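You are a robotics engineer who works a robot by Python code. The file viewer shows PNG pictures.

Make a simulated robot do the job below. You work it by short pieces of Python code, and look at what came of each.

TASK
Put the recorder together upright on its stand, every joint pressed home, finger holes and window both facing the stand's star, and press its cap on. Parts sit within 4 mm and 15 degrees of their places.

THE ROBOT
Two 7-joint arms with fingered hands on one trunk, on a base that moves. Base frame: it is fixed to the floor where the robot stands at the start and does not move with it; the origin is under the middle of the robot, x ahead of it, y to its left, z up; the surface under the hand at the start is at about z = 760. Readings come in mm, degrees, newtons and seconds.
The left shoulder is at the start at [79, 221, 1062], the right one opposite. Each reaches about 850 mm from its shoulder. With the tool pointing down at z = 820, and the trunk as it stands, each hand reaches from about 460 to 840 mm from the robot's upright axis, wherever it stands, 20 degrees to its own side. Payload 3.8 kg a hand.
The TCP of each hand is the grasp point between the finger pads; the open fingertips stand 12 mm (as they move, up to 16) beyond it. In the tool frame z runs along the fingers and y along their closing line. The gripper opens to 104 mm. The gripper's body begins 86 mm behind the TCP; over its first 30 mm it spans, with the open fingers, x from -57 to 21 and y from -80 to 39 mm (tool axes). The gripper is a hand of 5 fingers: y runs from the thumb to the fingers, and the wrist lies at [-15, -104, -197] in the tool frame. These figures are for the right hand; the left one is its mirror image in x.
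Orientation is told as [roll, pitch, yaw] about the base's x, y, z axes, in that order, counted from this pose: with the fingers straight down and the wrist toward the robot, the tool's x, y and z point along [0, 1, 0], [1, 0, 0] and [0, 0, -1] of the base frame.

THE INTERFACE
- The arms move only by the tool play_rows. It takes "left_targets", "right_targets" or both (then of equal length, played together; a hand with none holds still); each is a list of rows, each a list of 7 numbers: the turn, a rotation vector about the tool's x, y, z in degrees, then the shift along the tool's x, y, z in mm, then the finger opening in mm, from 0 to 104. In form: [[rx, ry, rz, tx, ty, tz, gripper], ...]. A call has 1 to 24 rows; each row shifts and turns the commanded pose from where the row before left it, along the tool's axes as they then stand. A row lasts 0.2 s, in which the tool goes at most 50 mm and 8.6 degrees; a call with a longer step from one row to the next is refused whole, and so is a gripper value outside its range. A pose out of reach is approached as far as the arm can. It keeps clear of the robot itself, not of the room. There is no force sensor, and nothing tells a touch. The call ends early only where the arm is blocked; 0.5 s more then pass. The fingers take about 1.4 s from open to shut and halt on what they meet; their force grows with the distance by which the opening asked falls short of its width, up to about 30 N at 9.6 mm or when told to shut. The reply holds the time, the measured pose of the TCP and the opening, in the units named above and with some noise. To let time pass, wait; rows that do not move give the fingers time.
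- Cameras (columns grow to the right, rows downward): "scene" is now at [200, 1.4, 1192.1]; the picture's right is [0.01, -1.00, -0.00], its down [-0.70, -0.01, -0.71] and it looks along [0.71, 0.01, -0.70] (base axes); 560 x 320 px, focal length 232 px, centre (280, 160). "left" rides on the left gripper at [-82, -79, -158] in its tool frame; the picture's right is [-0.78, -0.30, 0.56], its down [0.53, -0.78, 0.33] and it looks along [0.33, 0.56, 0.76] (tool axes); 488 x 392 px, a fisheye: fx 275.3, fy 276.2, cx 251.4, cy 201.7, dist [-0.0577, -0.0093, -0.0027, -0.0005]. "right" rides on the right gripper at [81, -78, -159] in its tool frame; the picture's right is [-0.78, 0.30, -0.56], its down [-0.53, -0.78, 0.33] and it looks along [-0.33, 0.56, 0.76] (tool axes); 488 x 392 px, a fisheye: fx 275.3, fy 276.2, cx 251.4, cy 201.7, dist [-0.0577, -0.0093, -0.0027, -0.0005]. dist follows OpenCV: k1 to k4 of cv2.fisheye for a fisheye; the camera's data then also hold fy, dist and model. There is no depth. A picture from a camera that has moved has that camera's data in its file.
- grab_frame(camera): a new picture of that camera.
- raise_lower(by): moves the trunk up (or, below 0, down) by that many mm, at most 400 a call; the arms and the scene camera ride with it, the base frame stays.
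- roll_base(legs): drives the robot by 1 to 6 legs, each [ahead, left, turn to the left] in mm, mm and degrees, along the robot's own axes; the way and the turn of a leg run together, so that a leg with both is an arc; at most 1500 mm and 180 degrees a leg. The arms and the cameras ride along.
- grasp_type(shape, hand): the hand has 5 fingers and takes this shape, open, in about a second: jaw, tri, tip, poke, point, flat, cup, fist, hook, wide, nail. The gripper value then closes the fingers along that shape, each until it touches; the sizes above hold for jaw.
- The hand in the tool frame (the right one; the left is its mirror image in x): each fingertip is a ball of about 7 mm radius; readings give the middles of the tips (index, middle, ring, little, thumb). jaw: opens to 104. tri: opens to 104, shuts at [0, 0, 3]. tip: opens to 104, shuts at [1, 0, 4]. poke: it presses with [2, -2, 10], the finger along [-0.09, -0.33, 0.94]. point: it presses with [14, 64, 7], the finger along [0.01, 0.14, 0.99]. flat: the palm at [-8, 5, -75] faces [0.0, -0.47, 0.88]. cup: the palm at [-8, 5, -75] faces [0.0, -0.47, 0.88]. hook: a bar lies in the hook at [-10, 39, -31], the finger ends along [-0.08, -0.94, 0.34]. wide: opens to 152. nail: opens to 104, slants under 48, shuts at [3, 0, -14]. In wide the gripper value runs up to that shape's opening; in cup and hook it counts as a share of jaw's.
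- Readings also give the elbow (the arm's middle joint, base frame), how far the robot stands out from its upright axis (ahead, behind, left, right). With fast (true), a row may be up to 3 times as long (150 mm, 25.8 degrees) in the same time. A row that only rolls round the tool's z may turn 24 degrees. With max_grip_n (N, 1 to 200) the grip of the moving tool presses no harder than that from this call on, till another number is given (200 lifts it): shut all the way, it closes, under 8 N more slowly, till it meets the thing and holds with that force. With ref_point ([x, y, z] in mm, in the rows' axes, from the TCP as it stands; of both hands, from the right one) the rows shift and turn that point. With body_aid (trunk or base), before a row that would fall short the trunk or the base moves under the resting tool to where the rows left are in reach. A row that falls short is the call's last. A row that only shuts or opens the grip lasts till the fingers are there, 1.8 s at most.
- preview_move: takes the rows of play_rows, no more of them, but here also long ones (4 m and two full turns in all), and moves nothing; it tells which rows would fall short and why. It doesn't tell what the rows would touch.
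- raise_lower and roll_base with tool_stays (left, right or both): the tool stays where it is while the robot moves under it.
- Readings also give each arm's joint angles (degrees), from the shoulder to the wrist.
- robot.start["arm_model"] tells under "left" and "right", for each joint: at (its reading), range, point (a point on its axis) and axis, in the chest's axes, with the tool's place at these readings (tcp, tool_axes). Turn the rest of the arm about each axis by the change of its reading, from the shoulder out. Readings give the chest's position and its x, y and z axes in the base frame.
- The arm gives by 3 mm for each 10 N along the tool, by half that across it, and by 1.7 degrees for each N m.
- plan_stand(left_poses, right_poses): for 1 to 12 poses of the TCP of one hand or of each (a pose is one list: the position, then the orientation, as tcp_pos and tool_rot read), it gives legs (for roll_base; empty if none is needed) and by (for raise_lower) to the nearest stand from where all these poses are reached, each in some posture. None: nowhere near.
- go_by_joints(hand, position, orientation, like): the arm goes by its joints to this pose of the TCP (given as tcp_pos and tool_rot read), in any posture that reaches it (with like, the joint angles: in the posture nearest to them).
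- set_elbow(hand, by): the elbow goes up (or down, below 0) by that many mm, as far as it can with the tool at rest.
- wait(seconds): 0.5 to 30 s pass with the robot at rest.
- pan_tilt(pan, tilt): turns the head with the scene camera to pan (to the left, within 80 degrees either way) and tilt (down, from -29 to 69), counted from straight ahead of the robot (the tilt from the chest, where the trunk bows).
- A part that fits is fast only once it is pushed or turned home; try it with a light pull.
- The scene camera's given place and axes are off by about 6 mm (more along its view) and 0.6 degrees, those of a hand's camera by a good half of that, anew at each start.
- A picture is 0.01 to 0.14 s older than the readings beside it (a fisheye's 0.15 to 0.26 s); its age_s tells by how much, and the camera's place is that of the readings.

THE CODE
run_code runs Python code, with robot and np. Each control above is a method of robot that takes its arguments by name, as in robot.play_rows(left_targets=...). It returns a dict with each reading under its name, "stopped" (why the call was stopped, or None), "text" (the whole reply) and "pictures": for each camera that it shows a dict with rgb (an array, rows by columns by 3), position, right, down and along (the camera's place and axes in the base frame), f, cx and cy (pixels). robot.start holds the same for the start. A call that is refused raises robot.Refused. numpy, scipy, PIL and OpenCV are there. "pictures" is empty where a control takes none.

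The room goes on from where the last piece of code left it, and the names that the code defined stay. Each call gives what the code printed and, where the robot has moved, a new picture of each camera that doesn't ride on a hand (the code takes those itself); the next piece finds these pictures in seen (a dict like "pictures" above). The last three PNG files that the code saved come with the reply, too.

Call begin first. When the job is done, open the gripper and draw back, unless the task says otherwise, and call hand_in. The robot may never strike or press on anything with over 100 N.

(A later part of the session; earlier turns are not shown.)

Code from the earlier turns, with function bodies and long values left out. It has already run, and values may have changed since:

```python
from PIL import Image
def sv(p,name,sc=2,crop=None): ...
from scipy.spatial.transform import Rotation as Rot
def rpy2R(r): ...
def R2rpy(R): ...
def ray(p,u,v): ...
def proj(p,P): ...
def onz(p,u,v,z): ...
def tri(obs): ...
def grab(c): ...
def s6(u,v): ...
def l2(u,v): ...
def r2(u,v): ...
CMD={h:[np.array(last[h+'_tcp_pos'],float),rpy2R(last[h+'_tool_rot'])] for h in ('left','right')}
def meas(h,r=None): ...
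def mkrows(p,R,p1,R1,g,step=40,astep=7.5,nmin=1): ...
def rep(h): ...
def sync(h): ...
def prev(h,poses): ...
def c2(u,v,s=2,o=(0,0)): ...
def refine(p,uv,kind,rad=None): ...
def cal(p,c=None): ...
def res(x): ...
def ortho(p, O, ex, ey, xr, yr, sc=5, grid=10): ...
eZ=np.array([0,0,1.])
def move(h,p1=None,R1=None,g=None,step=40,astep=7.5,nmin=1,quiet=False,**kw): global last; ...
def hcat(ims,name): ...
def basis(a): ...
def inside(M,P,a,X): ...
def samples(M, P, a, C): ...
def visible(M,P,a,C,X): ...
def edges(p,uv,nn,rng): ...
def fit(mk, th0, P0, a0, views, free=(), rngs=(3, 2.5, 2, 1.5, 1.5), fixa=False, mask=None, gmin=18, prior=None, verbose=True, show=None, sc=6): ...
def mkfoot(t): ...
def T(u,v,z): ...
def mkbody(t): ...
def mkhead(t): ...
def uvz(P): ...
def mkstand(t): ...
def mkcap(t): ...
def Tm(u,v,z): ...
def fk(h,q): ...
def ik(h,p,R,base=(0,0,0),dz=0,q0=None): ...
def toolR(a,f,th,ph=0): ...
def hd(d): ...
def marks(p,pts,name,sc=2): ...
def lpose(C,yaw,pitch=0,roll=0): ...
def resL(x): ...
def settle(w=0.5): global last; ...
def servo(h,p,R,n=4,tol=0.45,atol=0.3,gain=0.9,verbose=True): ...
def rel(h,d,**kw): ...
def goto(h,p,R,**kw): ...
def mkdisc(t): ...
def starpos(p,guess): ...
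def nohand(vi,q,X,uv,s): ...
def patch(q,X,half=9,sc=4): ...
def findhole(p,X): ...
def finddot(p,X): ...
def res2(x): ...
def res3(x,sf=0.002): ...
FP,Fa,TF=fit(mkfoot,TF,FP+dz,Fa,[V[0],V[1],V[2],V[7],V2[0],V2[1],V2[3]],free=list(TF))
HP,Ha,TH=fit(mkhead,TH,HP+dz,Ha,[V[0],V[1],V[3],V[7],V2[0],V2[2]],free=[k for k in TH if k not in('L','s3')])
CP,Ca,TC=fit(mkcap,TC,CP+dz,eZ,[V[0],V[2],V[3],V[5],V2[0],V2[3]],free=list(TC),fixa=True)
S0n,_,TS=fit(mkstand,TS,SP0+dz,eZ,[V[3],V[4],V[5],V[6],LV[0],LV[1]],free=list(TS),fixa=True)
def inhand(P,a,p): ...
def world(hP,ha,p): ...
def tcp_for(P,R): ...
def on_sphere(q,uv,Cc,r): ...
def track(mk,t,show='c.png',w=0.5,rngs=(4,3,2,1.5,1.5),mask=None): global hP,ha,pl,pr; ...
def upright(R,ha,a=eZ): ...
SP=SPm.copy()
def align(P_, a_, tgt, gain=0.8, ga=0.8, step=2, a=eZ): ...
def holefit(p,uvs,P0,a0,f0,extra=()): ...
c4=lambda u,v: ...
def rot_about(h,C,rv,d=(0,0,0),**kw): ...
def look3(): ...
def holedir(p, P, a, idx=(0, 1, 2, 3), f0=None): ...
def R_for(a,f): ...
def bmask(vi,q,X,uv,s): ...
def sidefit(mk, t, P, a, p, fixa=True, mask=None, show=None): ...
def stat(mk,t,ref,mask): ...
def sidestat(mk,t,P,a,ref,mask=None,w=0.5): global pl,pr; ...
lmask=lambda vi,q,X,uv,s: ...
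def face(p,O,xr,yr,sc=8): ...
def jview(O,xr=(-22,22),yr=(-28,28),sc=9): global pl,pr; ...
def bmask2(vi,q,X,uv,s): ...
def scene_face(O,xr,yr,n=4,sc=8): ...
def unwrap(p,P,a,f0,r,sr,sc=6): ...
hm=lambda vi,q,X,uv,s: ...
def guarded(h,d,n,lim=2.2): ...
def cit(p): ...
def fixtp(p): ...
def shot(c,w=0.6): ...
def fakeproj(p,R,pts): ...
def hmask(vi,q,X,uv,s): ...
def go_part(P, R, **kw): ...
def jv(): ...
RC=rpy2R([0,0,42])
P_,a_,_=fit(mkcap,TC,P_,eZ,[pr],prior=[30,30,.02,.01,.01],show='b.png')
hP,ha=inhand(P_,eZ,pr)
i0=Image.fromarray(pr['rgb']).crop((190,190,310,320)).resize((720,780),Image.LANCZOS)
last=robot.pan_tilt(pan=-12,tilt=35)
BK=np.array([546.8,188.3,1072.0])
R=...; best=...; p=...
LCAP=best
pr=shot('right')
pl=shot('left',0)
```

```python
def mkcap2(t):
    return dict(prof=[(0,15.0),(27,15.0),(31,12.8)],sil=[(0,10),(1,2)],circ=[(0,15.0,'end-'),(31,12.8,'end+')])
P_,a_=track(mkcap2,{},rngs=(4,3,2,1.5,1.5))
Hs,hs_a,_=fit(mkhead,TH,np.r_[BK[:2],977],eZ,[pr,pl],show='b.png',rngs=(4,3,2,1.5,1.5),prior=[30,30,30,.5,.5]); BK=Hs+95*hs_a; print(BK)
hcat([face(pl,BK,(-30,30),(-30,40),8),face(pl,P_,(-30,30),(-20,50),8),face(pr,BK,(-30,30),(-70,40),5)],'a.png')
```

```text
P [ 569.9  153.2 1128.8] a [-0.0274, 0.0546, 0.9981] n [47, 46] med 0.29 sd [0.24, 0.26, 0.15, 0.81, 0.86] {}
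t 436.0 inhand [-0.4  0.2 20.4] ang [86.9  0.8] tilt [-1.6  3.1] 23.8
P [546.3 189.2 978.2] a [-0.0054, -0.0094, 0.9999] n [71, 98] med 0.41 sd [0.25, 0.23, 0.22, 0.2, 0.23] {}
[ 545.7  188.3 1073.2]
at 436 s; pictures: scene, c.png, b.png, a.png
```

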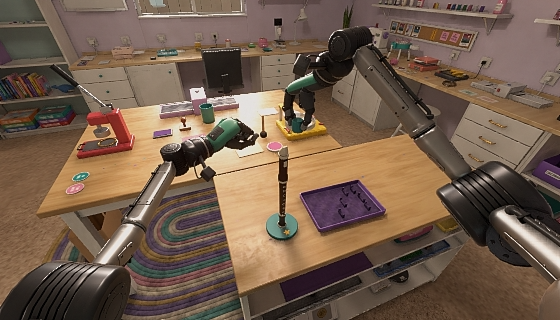

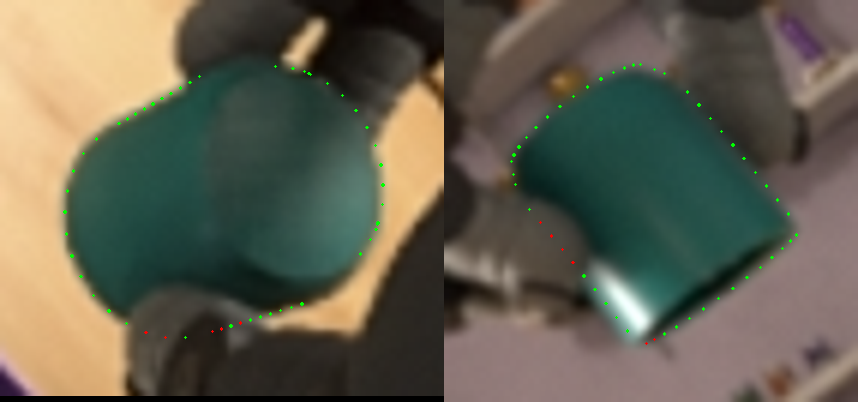

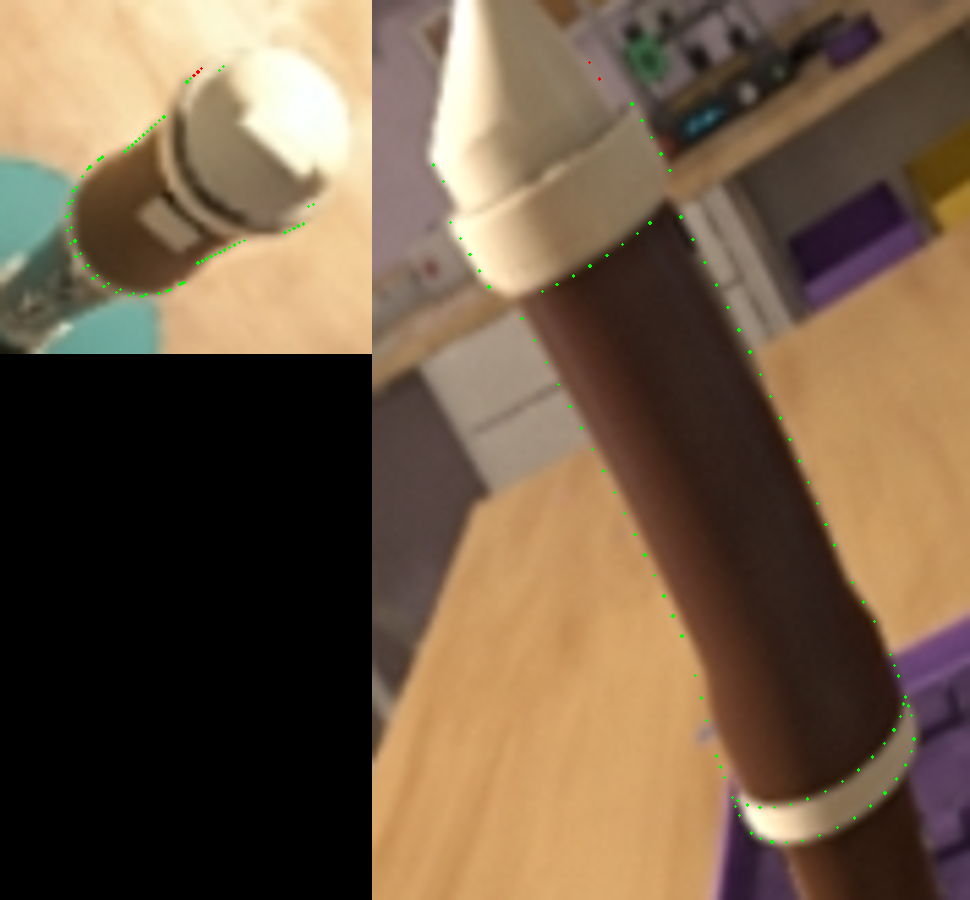

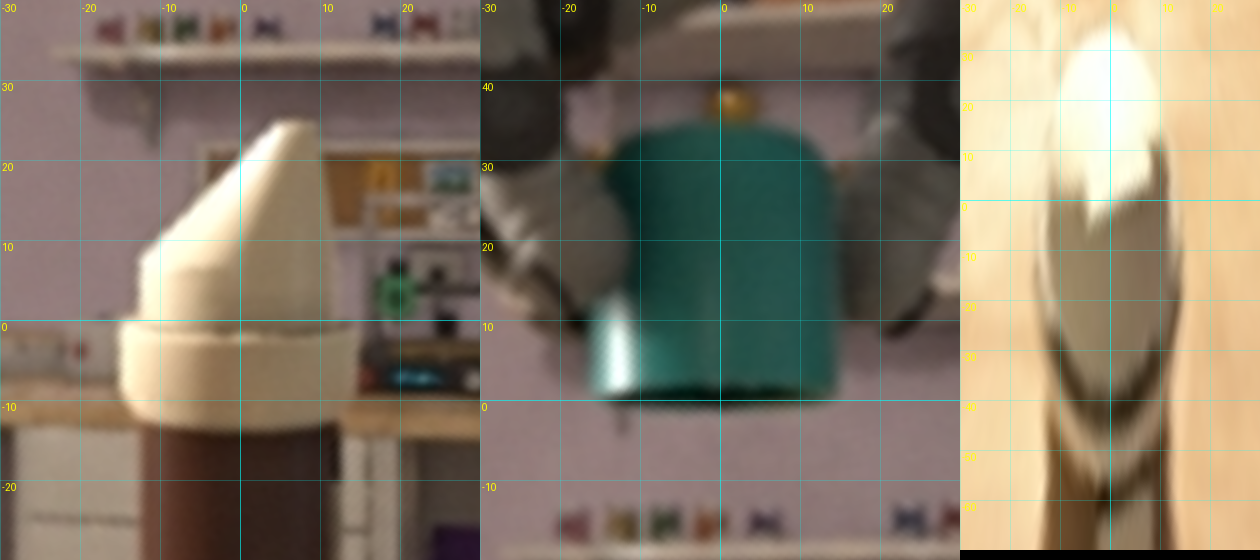

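```python
BK=np.array([545.9,188.6,1072.5])
CMDat=[CMD['right'][0].copy(),CMD['right'][1].copy()]
RK=upright(pr['tR'],ha)
go_part(BK+[0,0,45],RK,step=8,astep=2); go_part(BK+[0,0,30],RK,step=5)
P_,a_=track(mkcap2,{},rngs=(3,2,1.5,1.5),w=0.8); print(P_-BK)
def cv():
    global pl,pr
    pl=shot('left',0.5); pr=shot('right',0)
    print('t',last['time_s'],'cam-cmd',pr['tp']-CMD['right'][0],'meas-cmd',meas('right')[0]-CMD['right'][0],last['right_grip_width'],last['right_fingertips'][:2])
    return face(pl,BK,(-25,25),(-20,62),7)
hcat([cv(),face(pr,BK,(-25,25),(-70,90),4),scene_face(BK,(-25,25),(-25,60),sc=7)],'a.png')
```

```text
right pos [ 546.9  187.  1137.1] rpy [ 3.  -1.  41.9] err [-1.4 -0.6 -1.6] aerr [-0.2 -0.3 -0.1] w 23.8 q [ 61.5  28.2 -34.6  86.6  53.5 -85.2   7.1] stop None
right pos [ 548.3  186.5 1122. ] rpy [ 2.9 -1.  42. ] err [-0.  -1.1 -1.7] aerr [-0.3 -0.4  0. ] w 23.9 q [ 59.8  28.5 -34.9  86.7  53.  -83.5   6.7] stop None
P [ 548.   186.2 1101.5] a [0.0095, -0.0015, 1.0] n [47, 48] med 0.26 sd [0.25, 0.18, 0.1, 0.56, 0.74] {}
t 439.3 inhand [-0.5  0.5 20.5] ang [87.5  1.4] tilt [ 0.5 -0.1] 23.9
[ 2.1 -2.4 29. ]
t 439.8 cam-cmd [-0.6 -2.4 -1.7] meas-cmd [ 0.1 -1.1 -1.8] 23.9 [[8.6, 18.5, 4.5], [-9.4, 17.4, 3.3]]
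at 440 s; pictures: scene, c.png, a.png
```

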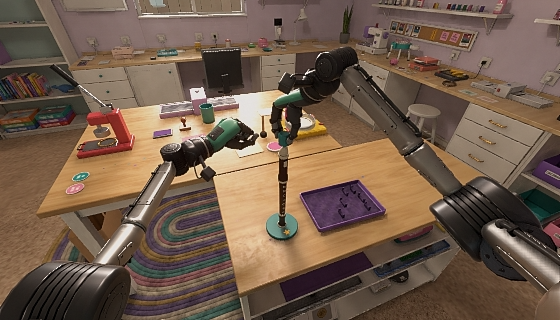

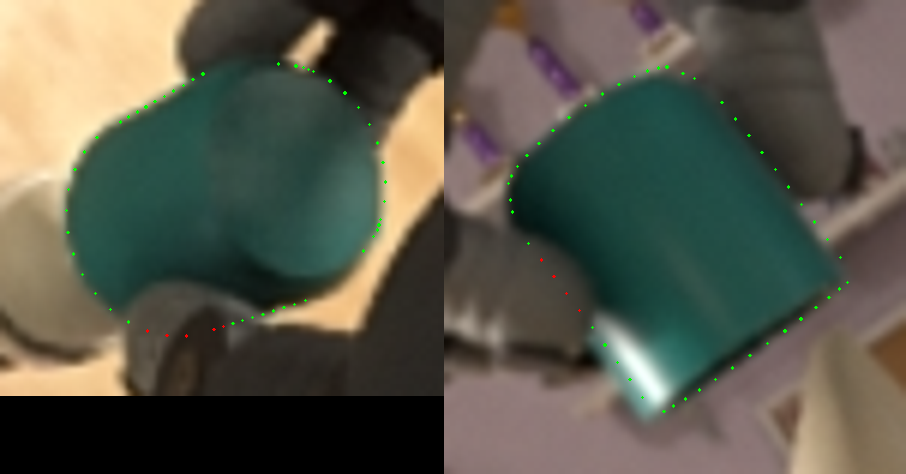

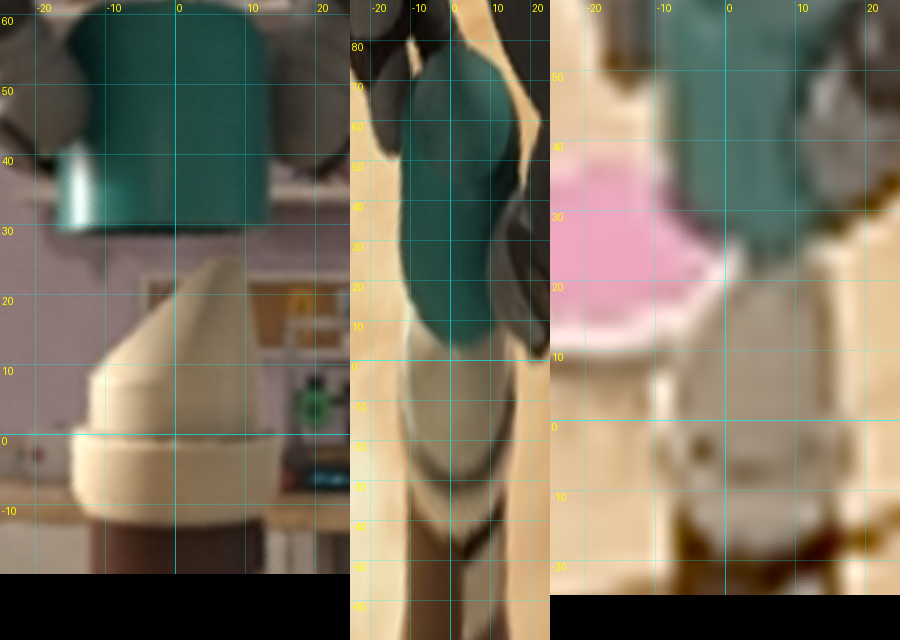

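```python
rel('right',[-2.5,1.2,-2],step=1.5,quiet=True); ims=[cv()]
rel('right',[0,0,-9],step=2,quiet=True); ims.append(cv())
ims+= [face(pr,BK,(-25,25),(-70,80),4),scene_face(BK,(-25,25),(-25,60),sc=7)]
hcat(ims,'a.png')
```

```text
t 441.2 cam-cmd [-0.2 -1.3 -0.9] meas-cmd [-0.7 -0.2 -2.2] 23.8 [[8.3, 17.7, 4.2], [-9.4, 17.4, 3.3]]
t 442.9 cam-cmd [-0.4  0.1 -1.9] meas-cmd [ 0.9  0.1 -1.6] 23.8 [[8.6, 17.9, 4.0], [-9.4, 17.4, 3.3]]
at 443 s; pictures: scene, a.png
```

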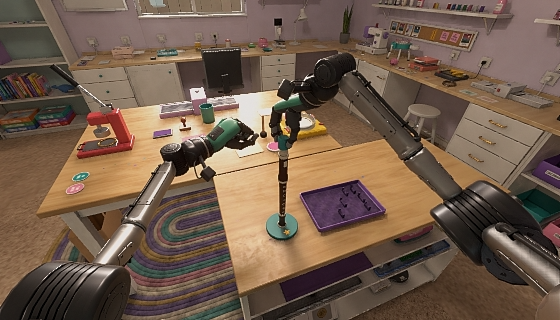

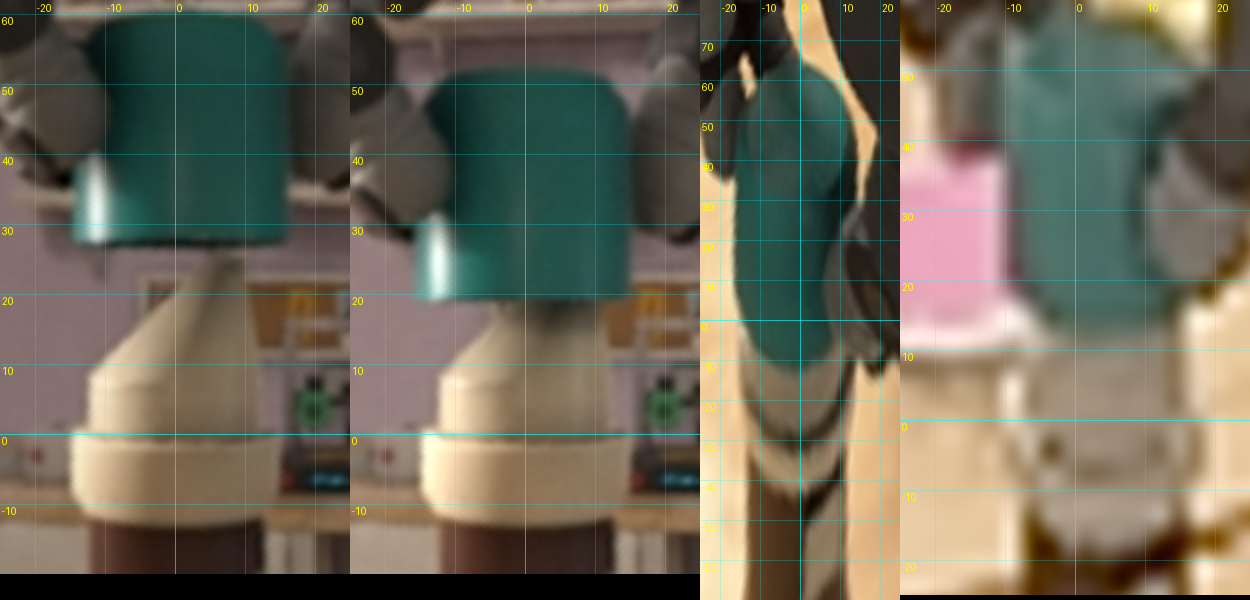

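```python
ims=[]
for d in ([-0.2,0,-5],[0,0,-4],[0,0,-3],[0,0,-3]):
    rel('right',d,step=1.5,quiet=True); ims.append(cv())
    if (pr['tp']-CMD['right'][0])[2]>3: break
hcat(ims,'a.png')
```

```text
t 444.7 cam-cmd [-0.1 -0.4 -1. ] meas-cmd [ 0.1  0.7 -0.7] 23.8 [[8.6, 17.9, 4.0], [-8.6, 16.6, 2.7]]
t 446.2 cam-cmd [ 0.2 -1.1 -1.7] meas-cmd [-1.   0.9 -2.1] 23.1 [[8.0, 18.3, 3.8], [-7.1, 17.7, 3.5]]
t 447.3 cam-cmd [-1.2 -1.3 -0.4] meas-cmd [-1.4  0.3 -1. ] 23.1 [[8.0, 18.3, 3.8], [-7.1, 17.7, 3.5]]
t 448.5 cam-cmd [-1.1 -1.  -0.5] meas-cmd [-0.3 -0.6 -1. ] 23.1 [[8.0, 18.3, 3.8], [-7.1, 17.7, 3.5]]
at 449 s; pictures: scene, a.png
```

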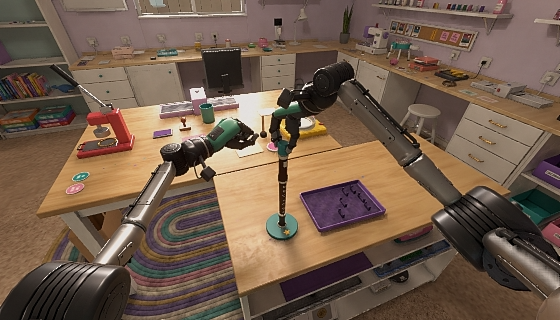

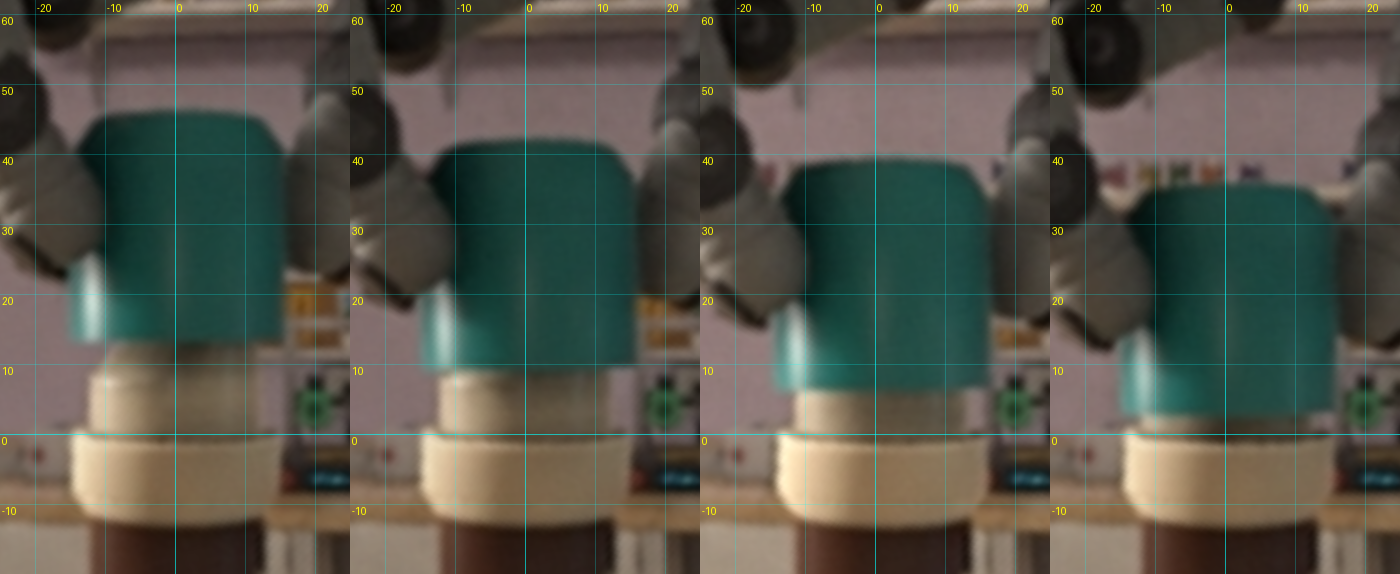

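```python
move('right',max_grip_n=22,quiet=True)
ims=[]
for d in ([0.3,0.2,-3],[0,0,-2.5],[0,0,-2.5],[0,0,-2]):
    rel('right',d,step=1.5,quiet=True); ims.append(cv())
    if (pr['tp']-CMD['right'][0])[2]>6: break
hcat(ims,'a.png')
```

```text
t 450.5 cam-cmd [ 0.1 -0.2 -1.2] meas-cmd [ 0.6 -0.7 -0.7] 21.6 [[8.8, 17.3, 4.1], [-9.7, 17.9, 3.0]]
t 451.9 cam-cmd [-0.2 -0.5  0.2] meas-cmd [-0.9  0.4 -0. ] 20.9 [[8.8, 17.3, 4.1], [-7.8, 17.0, 3.6]]
t 452.8 cam-cmd [ 0.  -0.5  2.5] meas-cmd [-0.7  0.5  2.4] 20.9 [[8.8, 17.3, 4.1], [-7.8, 17.0, 3.6]]
t 454.1 cam-cmd [ 0.  -0.9  4.9] meas-cmd [-0.8  0.5  3.9] 20.6 [[9.0, 17.4, 4.0], [-7.8, 17.0, 3.6]]
at 454 s; pictures: scene, a.png
```

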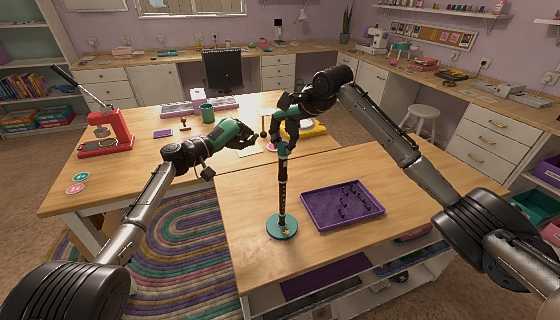

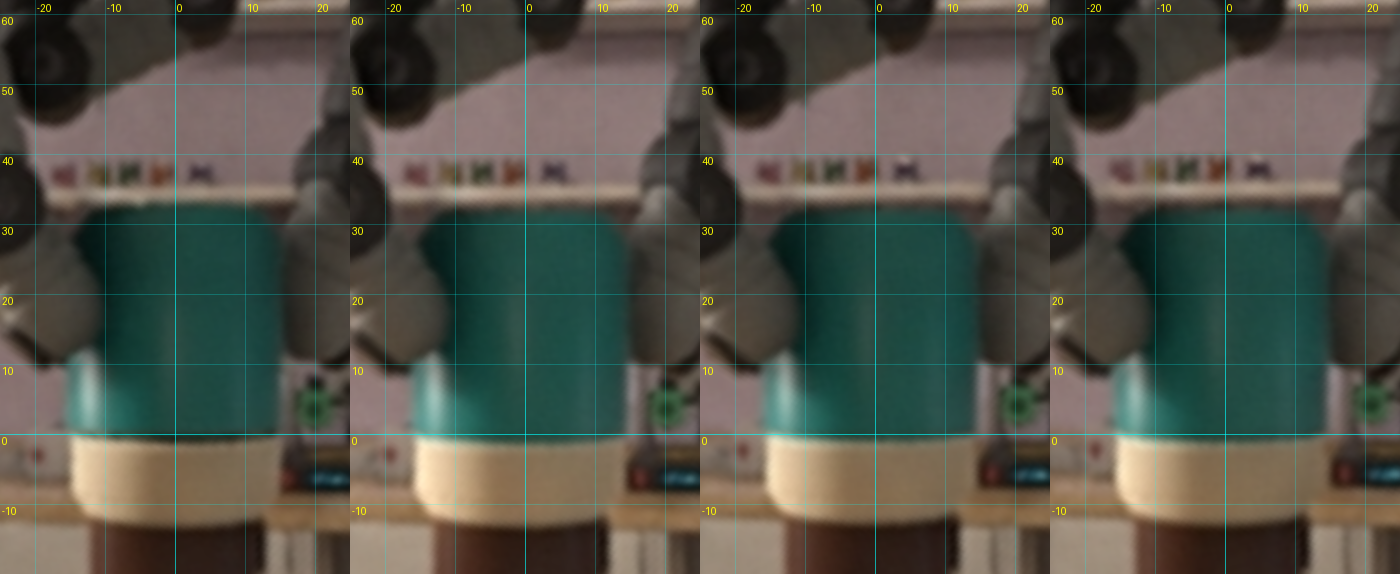

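```python
ims=[]
rel('right',[0,0,-2.5],step=1.25,quiet=True); ims.append(cv())
rel('right',[0,0,8.5],step=2,quiet=True); ims.append(cv()); plA=pl
rel('right',[0,0,3],step=1,quiet=True); ims.append(cv()); plB=pl
hcat(ims,'a.png')
hcat([face(p,np.r_[BK[:2],900],(-30,30),(-90,210),3) for p in (plA,plB)],'b.png')
```

```text
t 455.1 cam-cmd [-0.5 -0.4  7.9] meas-cmd [0.3 0.2 7.4] 20.6 [[9.0, 17.4, 4.0], [-7.8, 17.0, 3.6]]
t 457.0 cam-cmd [ 0.1 -0.6  0. ] meas-cmd [ 1.5 -2.2 -0.3] 20.2 [[9.0, 17.4, 4.0], [-7.8, 17.0, 3.6]]
t 458.5 cam-cmd [ 0.3 -0.3 -1.1] meas-cmd [-0.3 -1.2 -1.1] 20.2 [[9.0, 17.4, 4.0], [-7.8, 17.0, 3.6]]
at 458 s; pictures: scene, a.png, b.png
```

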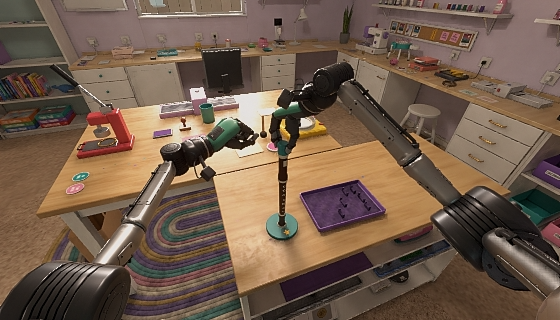

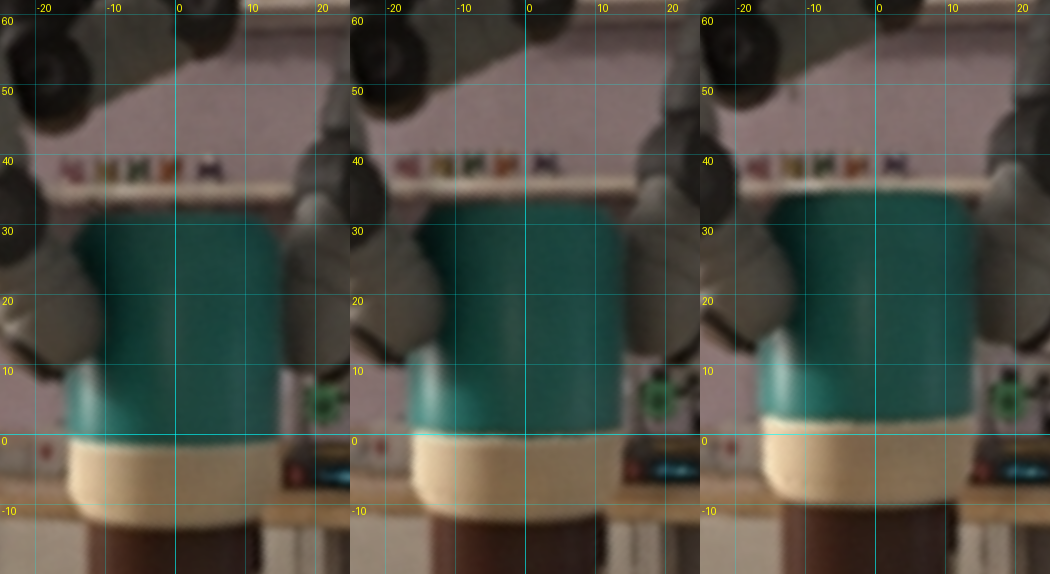

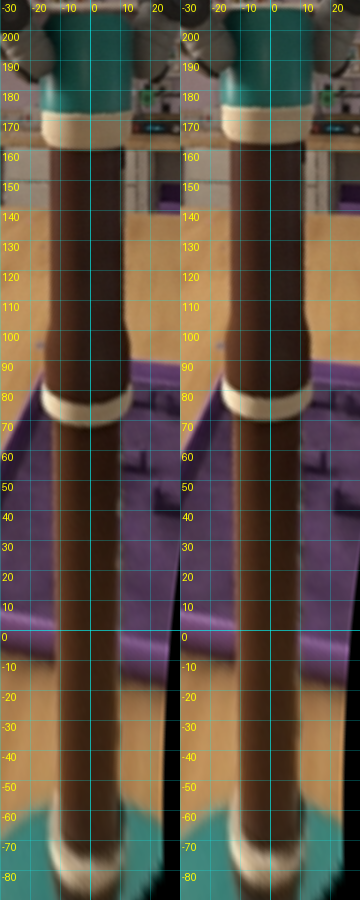

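```python
ims=[]
rel('right',[0.3,0.3,-9.5],step=1.5,quiet=True); ims.append(cv())
rel('right',[0,0,5.5],step=2,quiet=True); ims.append(cv())
move('right',g=62,quiet=True); settle(0.6); ims.append(cv())
rel('right',[0,0,50],step=8); ims.append(cv()); hcat(ims,'a.png')
rel('right',[10,-130,10],step=25)
```

```text
t 460.4 cam-cmd [-0.9 -0.9  5.9] meas-cmd [-0.5  0.   5.9] 21.1 [[9.0, 17.4, 4.0], [-10.0, 15.9, 3.1]]
t 461.7 cam-cmd [-0.3  0.3 -0.7] meas-cmd [-0.1  0.   0.9] 21.0 [[9.0, 17.4, 4.0], [-9.3, 17.5, 3.3]]
t 464.7 cam-cmd [ 0.9 -0.1 -1.3] meas-cmd [-0.6  0.2 -1.2] 63.5 [[7.6, 38.1, 3.8], [-8.2, 37.7, 4.1]]
right pos [ 545.2  188.2 1140.9] rpy [ 3.  -0.9 41.9] err [-1.  -1.1 -1.8] aerr [-0.3 -0.2 -0.1] w 63.5 q [ 61.7  27.8 -34.2  86.7  53.3 -85.8   7.2] stop None
t 467.0 cam-cmd [-0.4 -1.6 -2.1] meas-cmd [-1.  -1.3 -2. ] 63.5 [[7.6, 38.1, 3.8], [-8.2, 37.7, 4.1]]
right pos [ 554.6   58.5 1151.2] rpy [ 3.  -0.9 41.9] err [-1.6 -0.8 -1.5] aerr [-0.3 -0.2 -0.1] w 63.5 q [ 55.8  41.8 -23.7  89.4  63.6 -87.8  -3.9] stop None
at 469 s; pictures: scene, a.png
```

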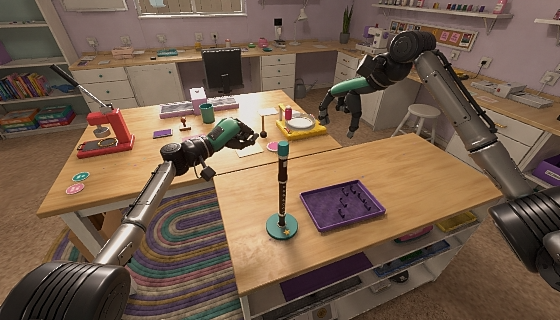

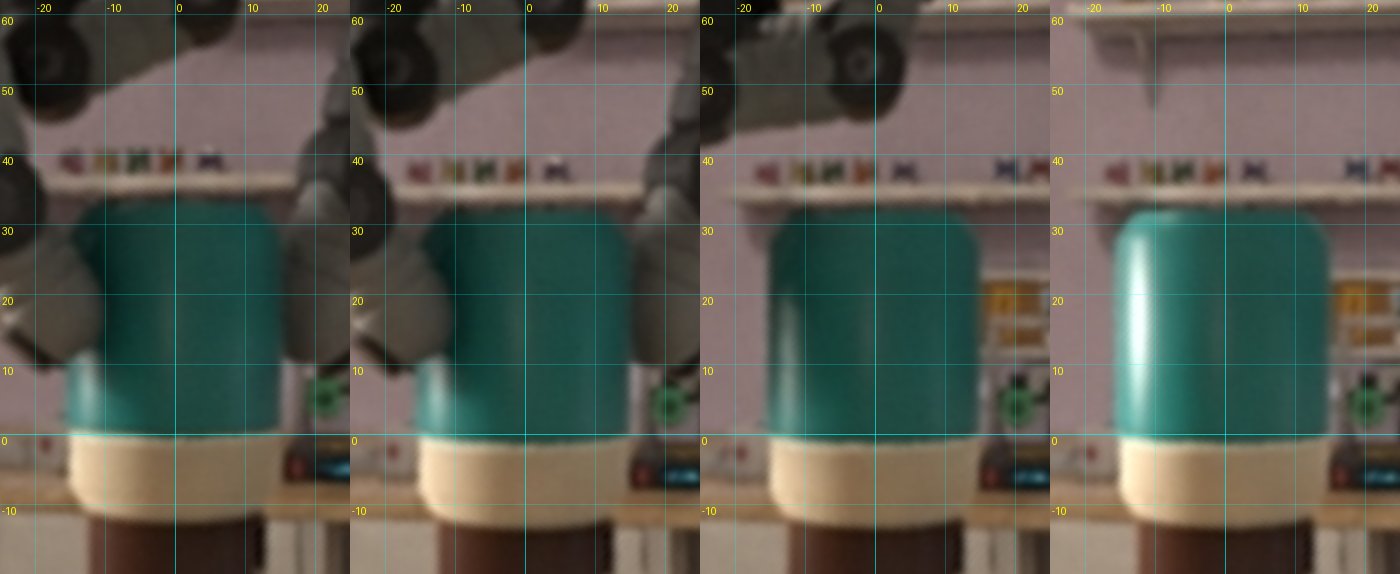

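```python
p,R=lpose([400,430,1060],-45,-35); print(p,ik('left',p,R)[:2])
move('left',CMD['left'][0]+[-15,60,0],step=12); move('left',p,R,step=15,astep=4)
Rv=Rot.from_euler('z',75,degrees=True).as_matrix()@rpy2R([0,-25,0]); pv=np.array([560,20,1010.]); q,e,_,_=ik('right',pv,Rv); print(q,e)
move('right',[556,20,1150],step=15)
if e<1: move('right',pv,Rv,g=104,step=20,astep=5)
pr=shot('right',1.0); pl=shot('left',0); sv(pr,'a.png',2); sv(pl,'b.png',2)
```

```text
[567.8 378.1 975.9] (array([ 48.1,  13.3, -26.6,  50.3,  93.7, -50.9, -73.7]), np.float64(0.0013429498153281882))
left pos [ 606.2  339.8 1063.8] rpy [ -0.3 -55.1 -44.8] err [-0.3  0.4 -0.3] aerr [-0.2  0.1 -0. ] w 0.0 q [ 50.9   3.5 -13.1  43.9 103.3 -52.6 -89.1] stop None
left pos [567.1 378.3 975.9] rpy [ -0.3 -35.2 -44.8] err [-0.7  0.2  0. ] aerr [-0.3  0.   0. ] w 0.0 q [ 47.4  12.9 -25.4  50.8  92.6 -51.2 -73.5] stop None
[ 36.3  43.2 -15.1  68.7 101.5 -72.8 -69.8] 0.00158070918175325
right pos [ 555.    19.9 1148.1] rpy [ 3.  -1.1 41.9] err [-1.  -0.1 -1.9] aerr [-0.2 -0.4 -0.1] w 63.5 q [ 53.1  45.8 -20.3  89.2  66.7 -87.7  -7.6] stop None
right pos [ 561.    20.7 1009.2] rpy [ -0.3 -25.3  75.2] err [ 1.   0.7 -0.8] aerr [ 0.2 -0.3  0.1] w 97.6 q [ 34.7  38.1  -7.2  68.5  94.1 -77.1 -69.8] stop None
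at 478 s; pictures: scene, a.png, b.png
```

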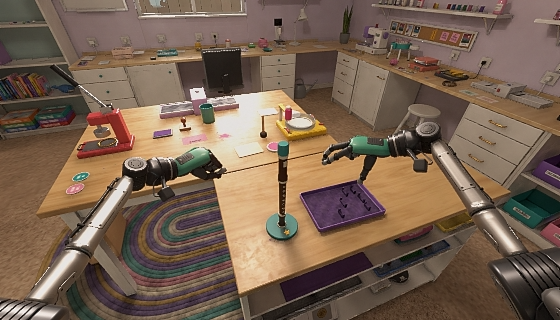

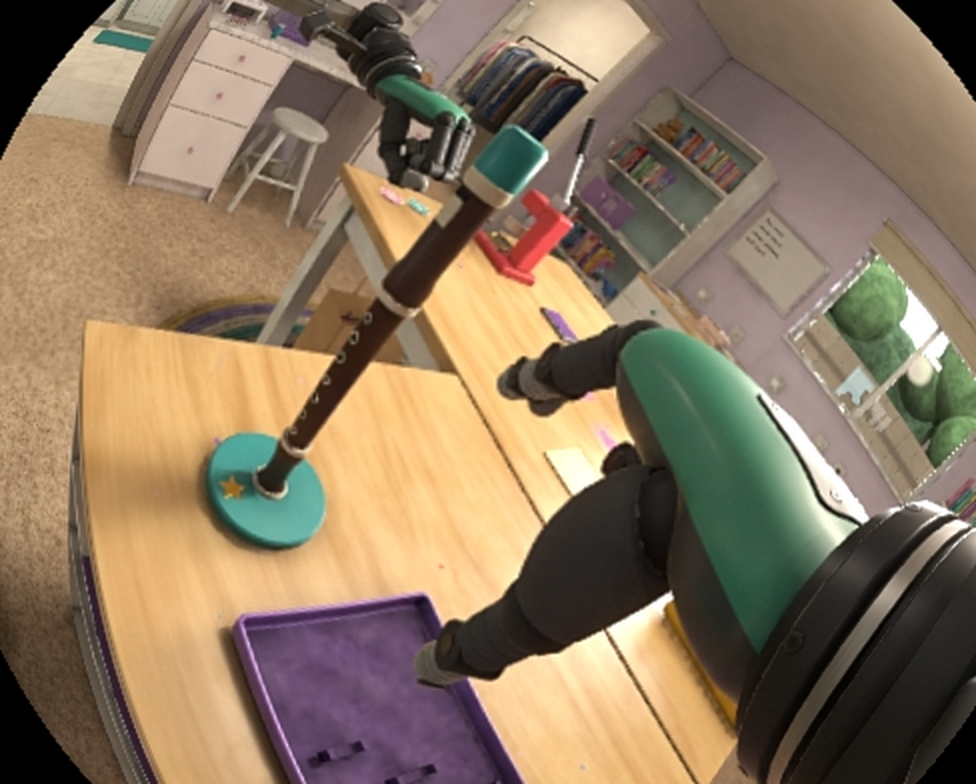

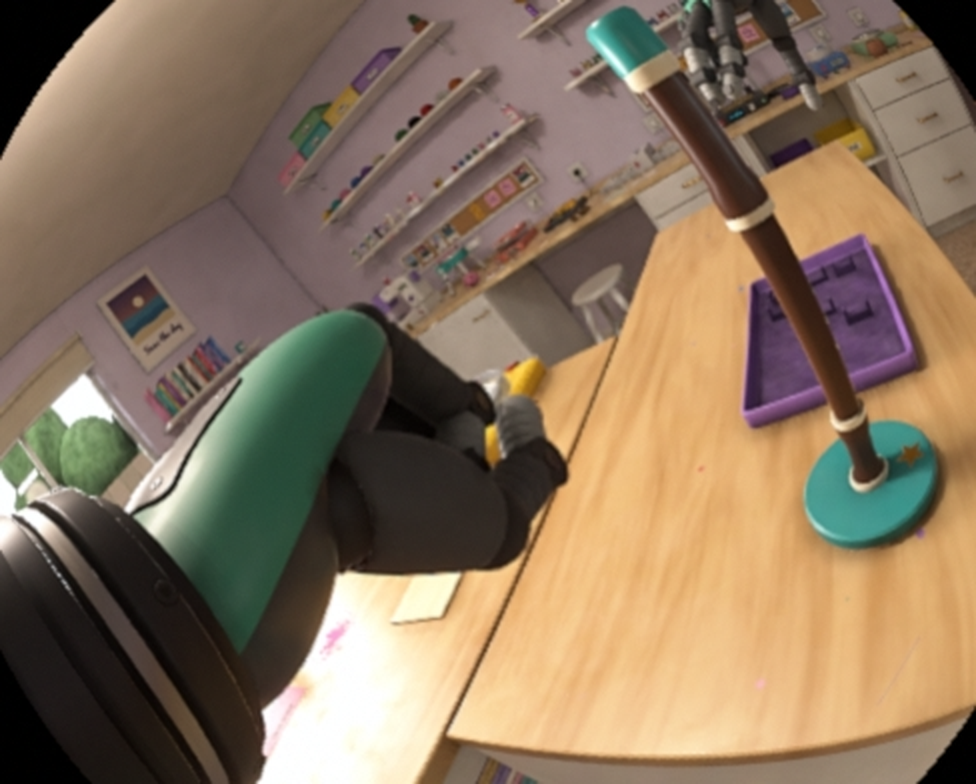

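```python
X0_=np.array([546.6,188.3])
Ff,_,_=fit(mkfoot,TF,np.r_[X0_,775.5],eZ,[pr,pl],fixa=True,mask=lambda vi,q,X,uv,s:s<60)
Hf,Haf,_=fit(mkhead,TH,np.r_[X0_,977.5],eZ,[pr,pl],fixa=True,mask=lambda vi,q,X,uv,s:s<94)
Cf,_,_=fit(mkcap2,{},np.r_[X0_,1072.5],eZ,[pr,pl],fixa=True,mask=lambda vi,q,X,uv,s:s>1)
stf,e=tri([(cal(p),*refine(cal(p),proj(cal(p),Ff+36*hd(209.5)),'star',9)) for p in (pr,pl)]); sd_=np.degrees(np.arctan2(*(stf-Ff)[[1,0]]))%360
print('star',stf,e,sd_,'head base over foot base',Hf[2]-Ff[2],'expected',62.5+153.2-13.7,'cap',Cf[2]-Hf[2],'lean mm',(Cf-Ff)[:2],'stand from first place',np.linalg.norm((Ff-S0n)[:2]))
ax=(Cf-Ff)/np.linalg.norm(Cf-Ff)
f_,b=holedir(pr,Ff+48.8*ax,ax,idx=(0,1,2),f0=hd(sd_)); print(b)
hcat([unwrap(pr,Hf,ax,hd(sd_),12.7,(45,95)),unwrap(pr,Ff+48.8*ax,ax,hd(sd_),11,(70,150)),scene_face(np.r_[X0_,775],(-60,60),(-70,350),sc=2.2),face(pl,np.r_[X0_,775],(-60,60),(-70,350),2.2)],'a.png')
```

```text
P [545.4 189.2 776. ] a [-0.0, 0.0, 1.0] n [84, 84] med 0.32 sd [0.16, 0.19, 0.23, 0.01, 0.01] {}
P [544.9 189.9 978.1] a [0.0, 0.0, 1.0] n [90, 98] med 0.43 sd [0.13, 0.21, 0.15, 0.01, 0.01] {}
P [ 545.7  188.8 1072.9] a [-0.0, -0.0, 1.0] n [38, 34] med 0.22 sd [0.13, 0.27, 0.25, 0.01, 0.01] {}
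star [514.1 171.4 776.2] [0.1, 0.1] 209.55585217960598 head base over foot base 202.1550931112355 expected 202.0 cap 94.75850692233598 lean mm [ 0.3 -0.4] stand from first place 29.77334933874952
[(np.float64(-8.0), np.float64(-0.5), 22), (np.float64(-4.0), np.float64(-0.5), 40), (np.float64(-8.0), np.float64(-1.0), 33)]
at 482 s; pictures: a.png
```

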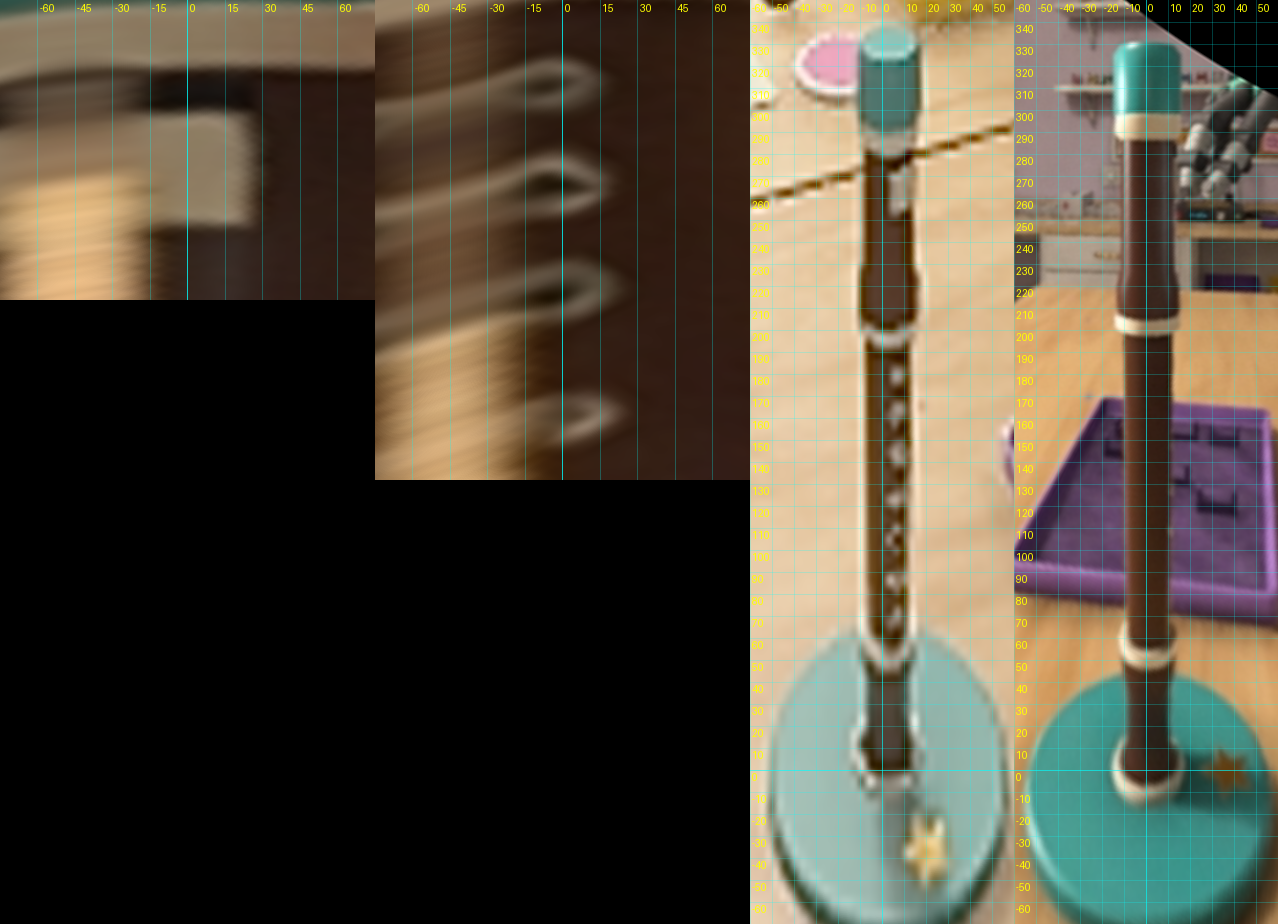

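```python
move('left',CMD['left'][0]+[-60,60,30],step=20,quiet=True); last=robot.grasp_type(shape='jaw',hand='left')
move('right',[520,-110,1060],rpy2R([0,0,40]),g=104,step=20,astep=6); last=robot.grasp_type(shape='jaw',hand='right')
settle(2); print(last['left_tcp_pos'],last['right_tcp_pos'],last['left_grip_width'],last['right_grip_width'])
sv(grab('scene'),'a.png',5,(230,125,400,250))
```

```text
right pos [ 520.9 -111.3 1059.6] rpy [-0.1  0.  39.8] err [ 0.9 -1.3 -0.4] aerr [-0.1 -0.1 -0.2] w 97.6 q [ 20.8  62.6  -2.1  95.5  76.5 -74.4 -19.2] stop None
[507.9, 436.7, 1004.0] [520.8, -111.1, 1059.6] 98.4 98.1
at 493 s; pictures: scene, a.png
```

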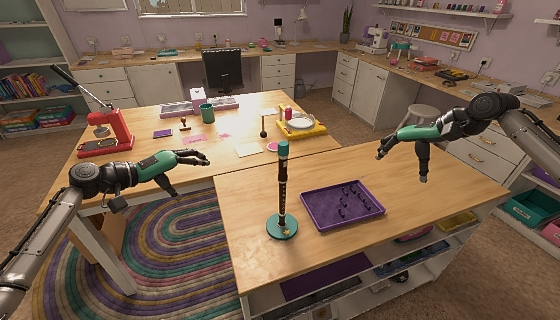

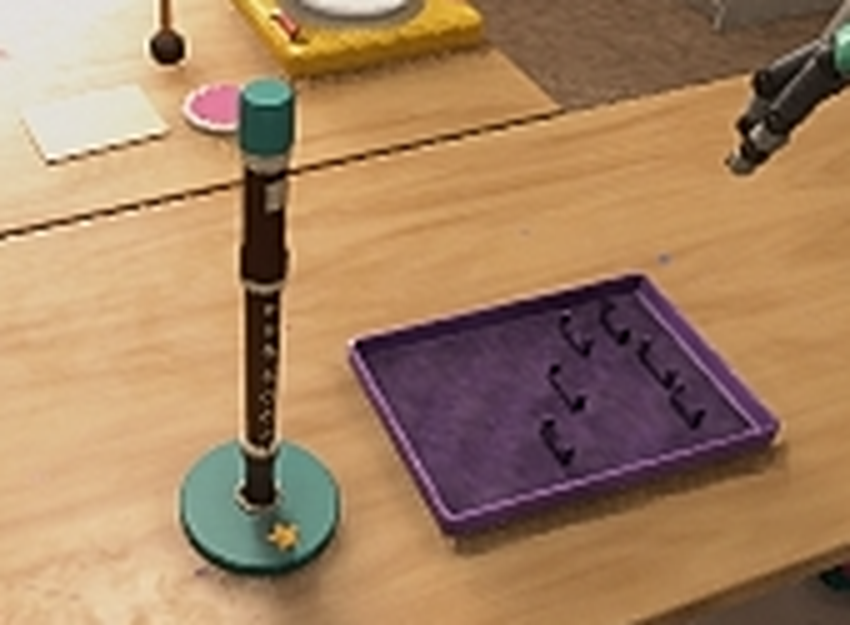

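Request:
hand_in()

```text
Handed in.
```

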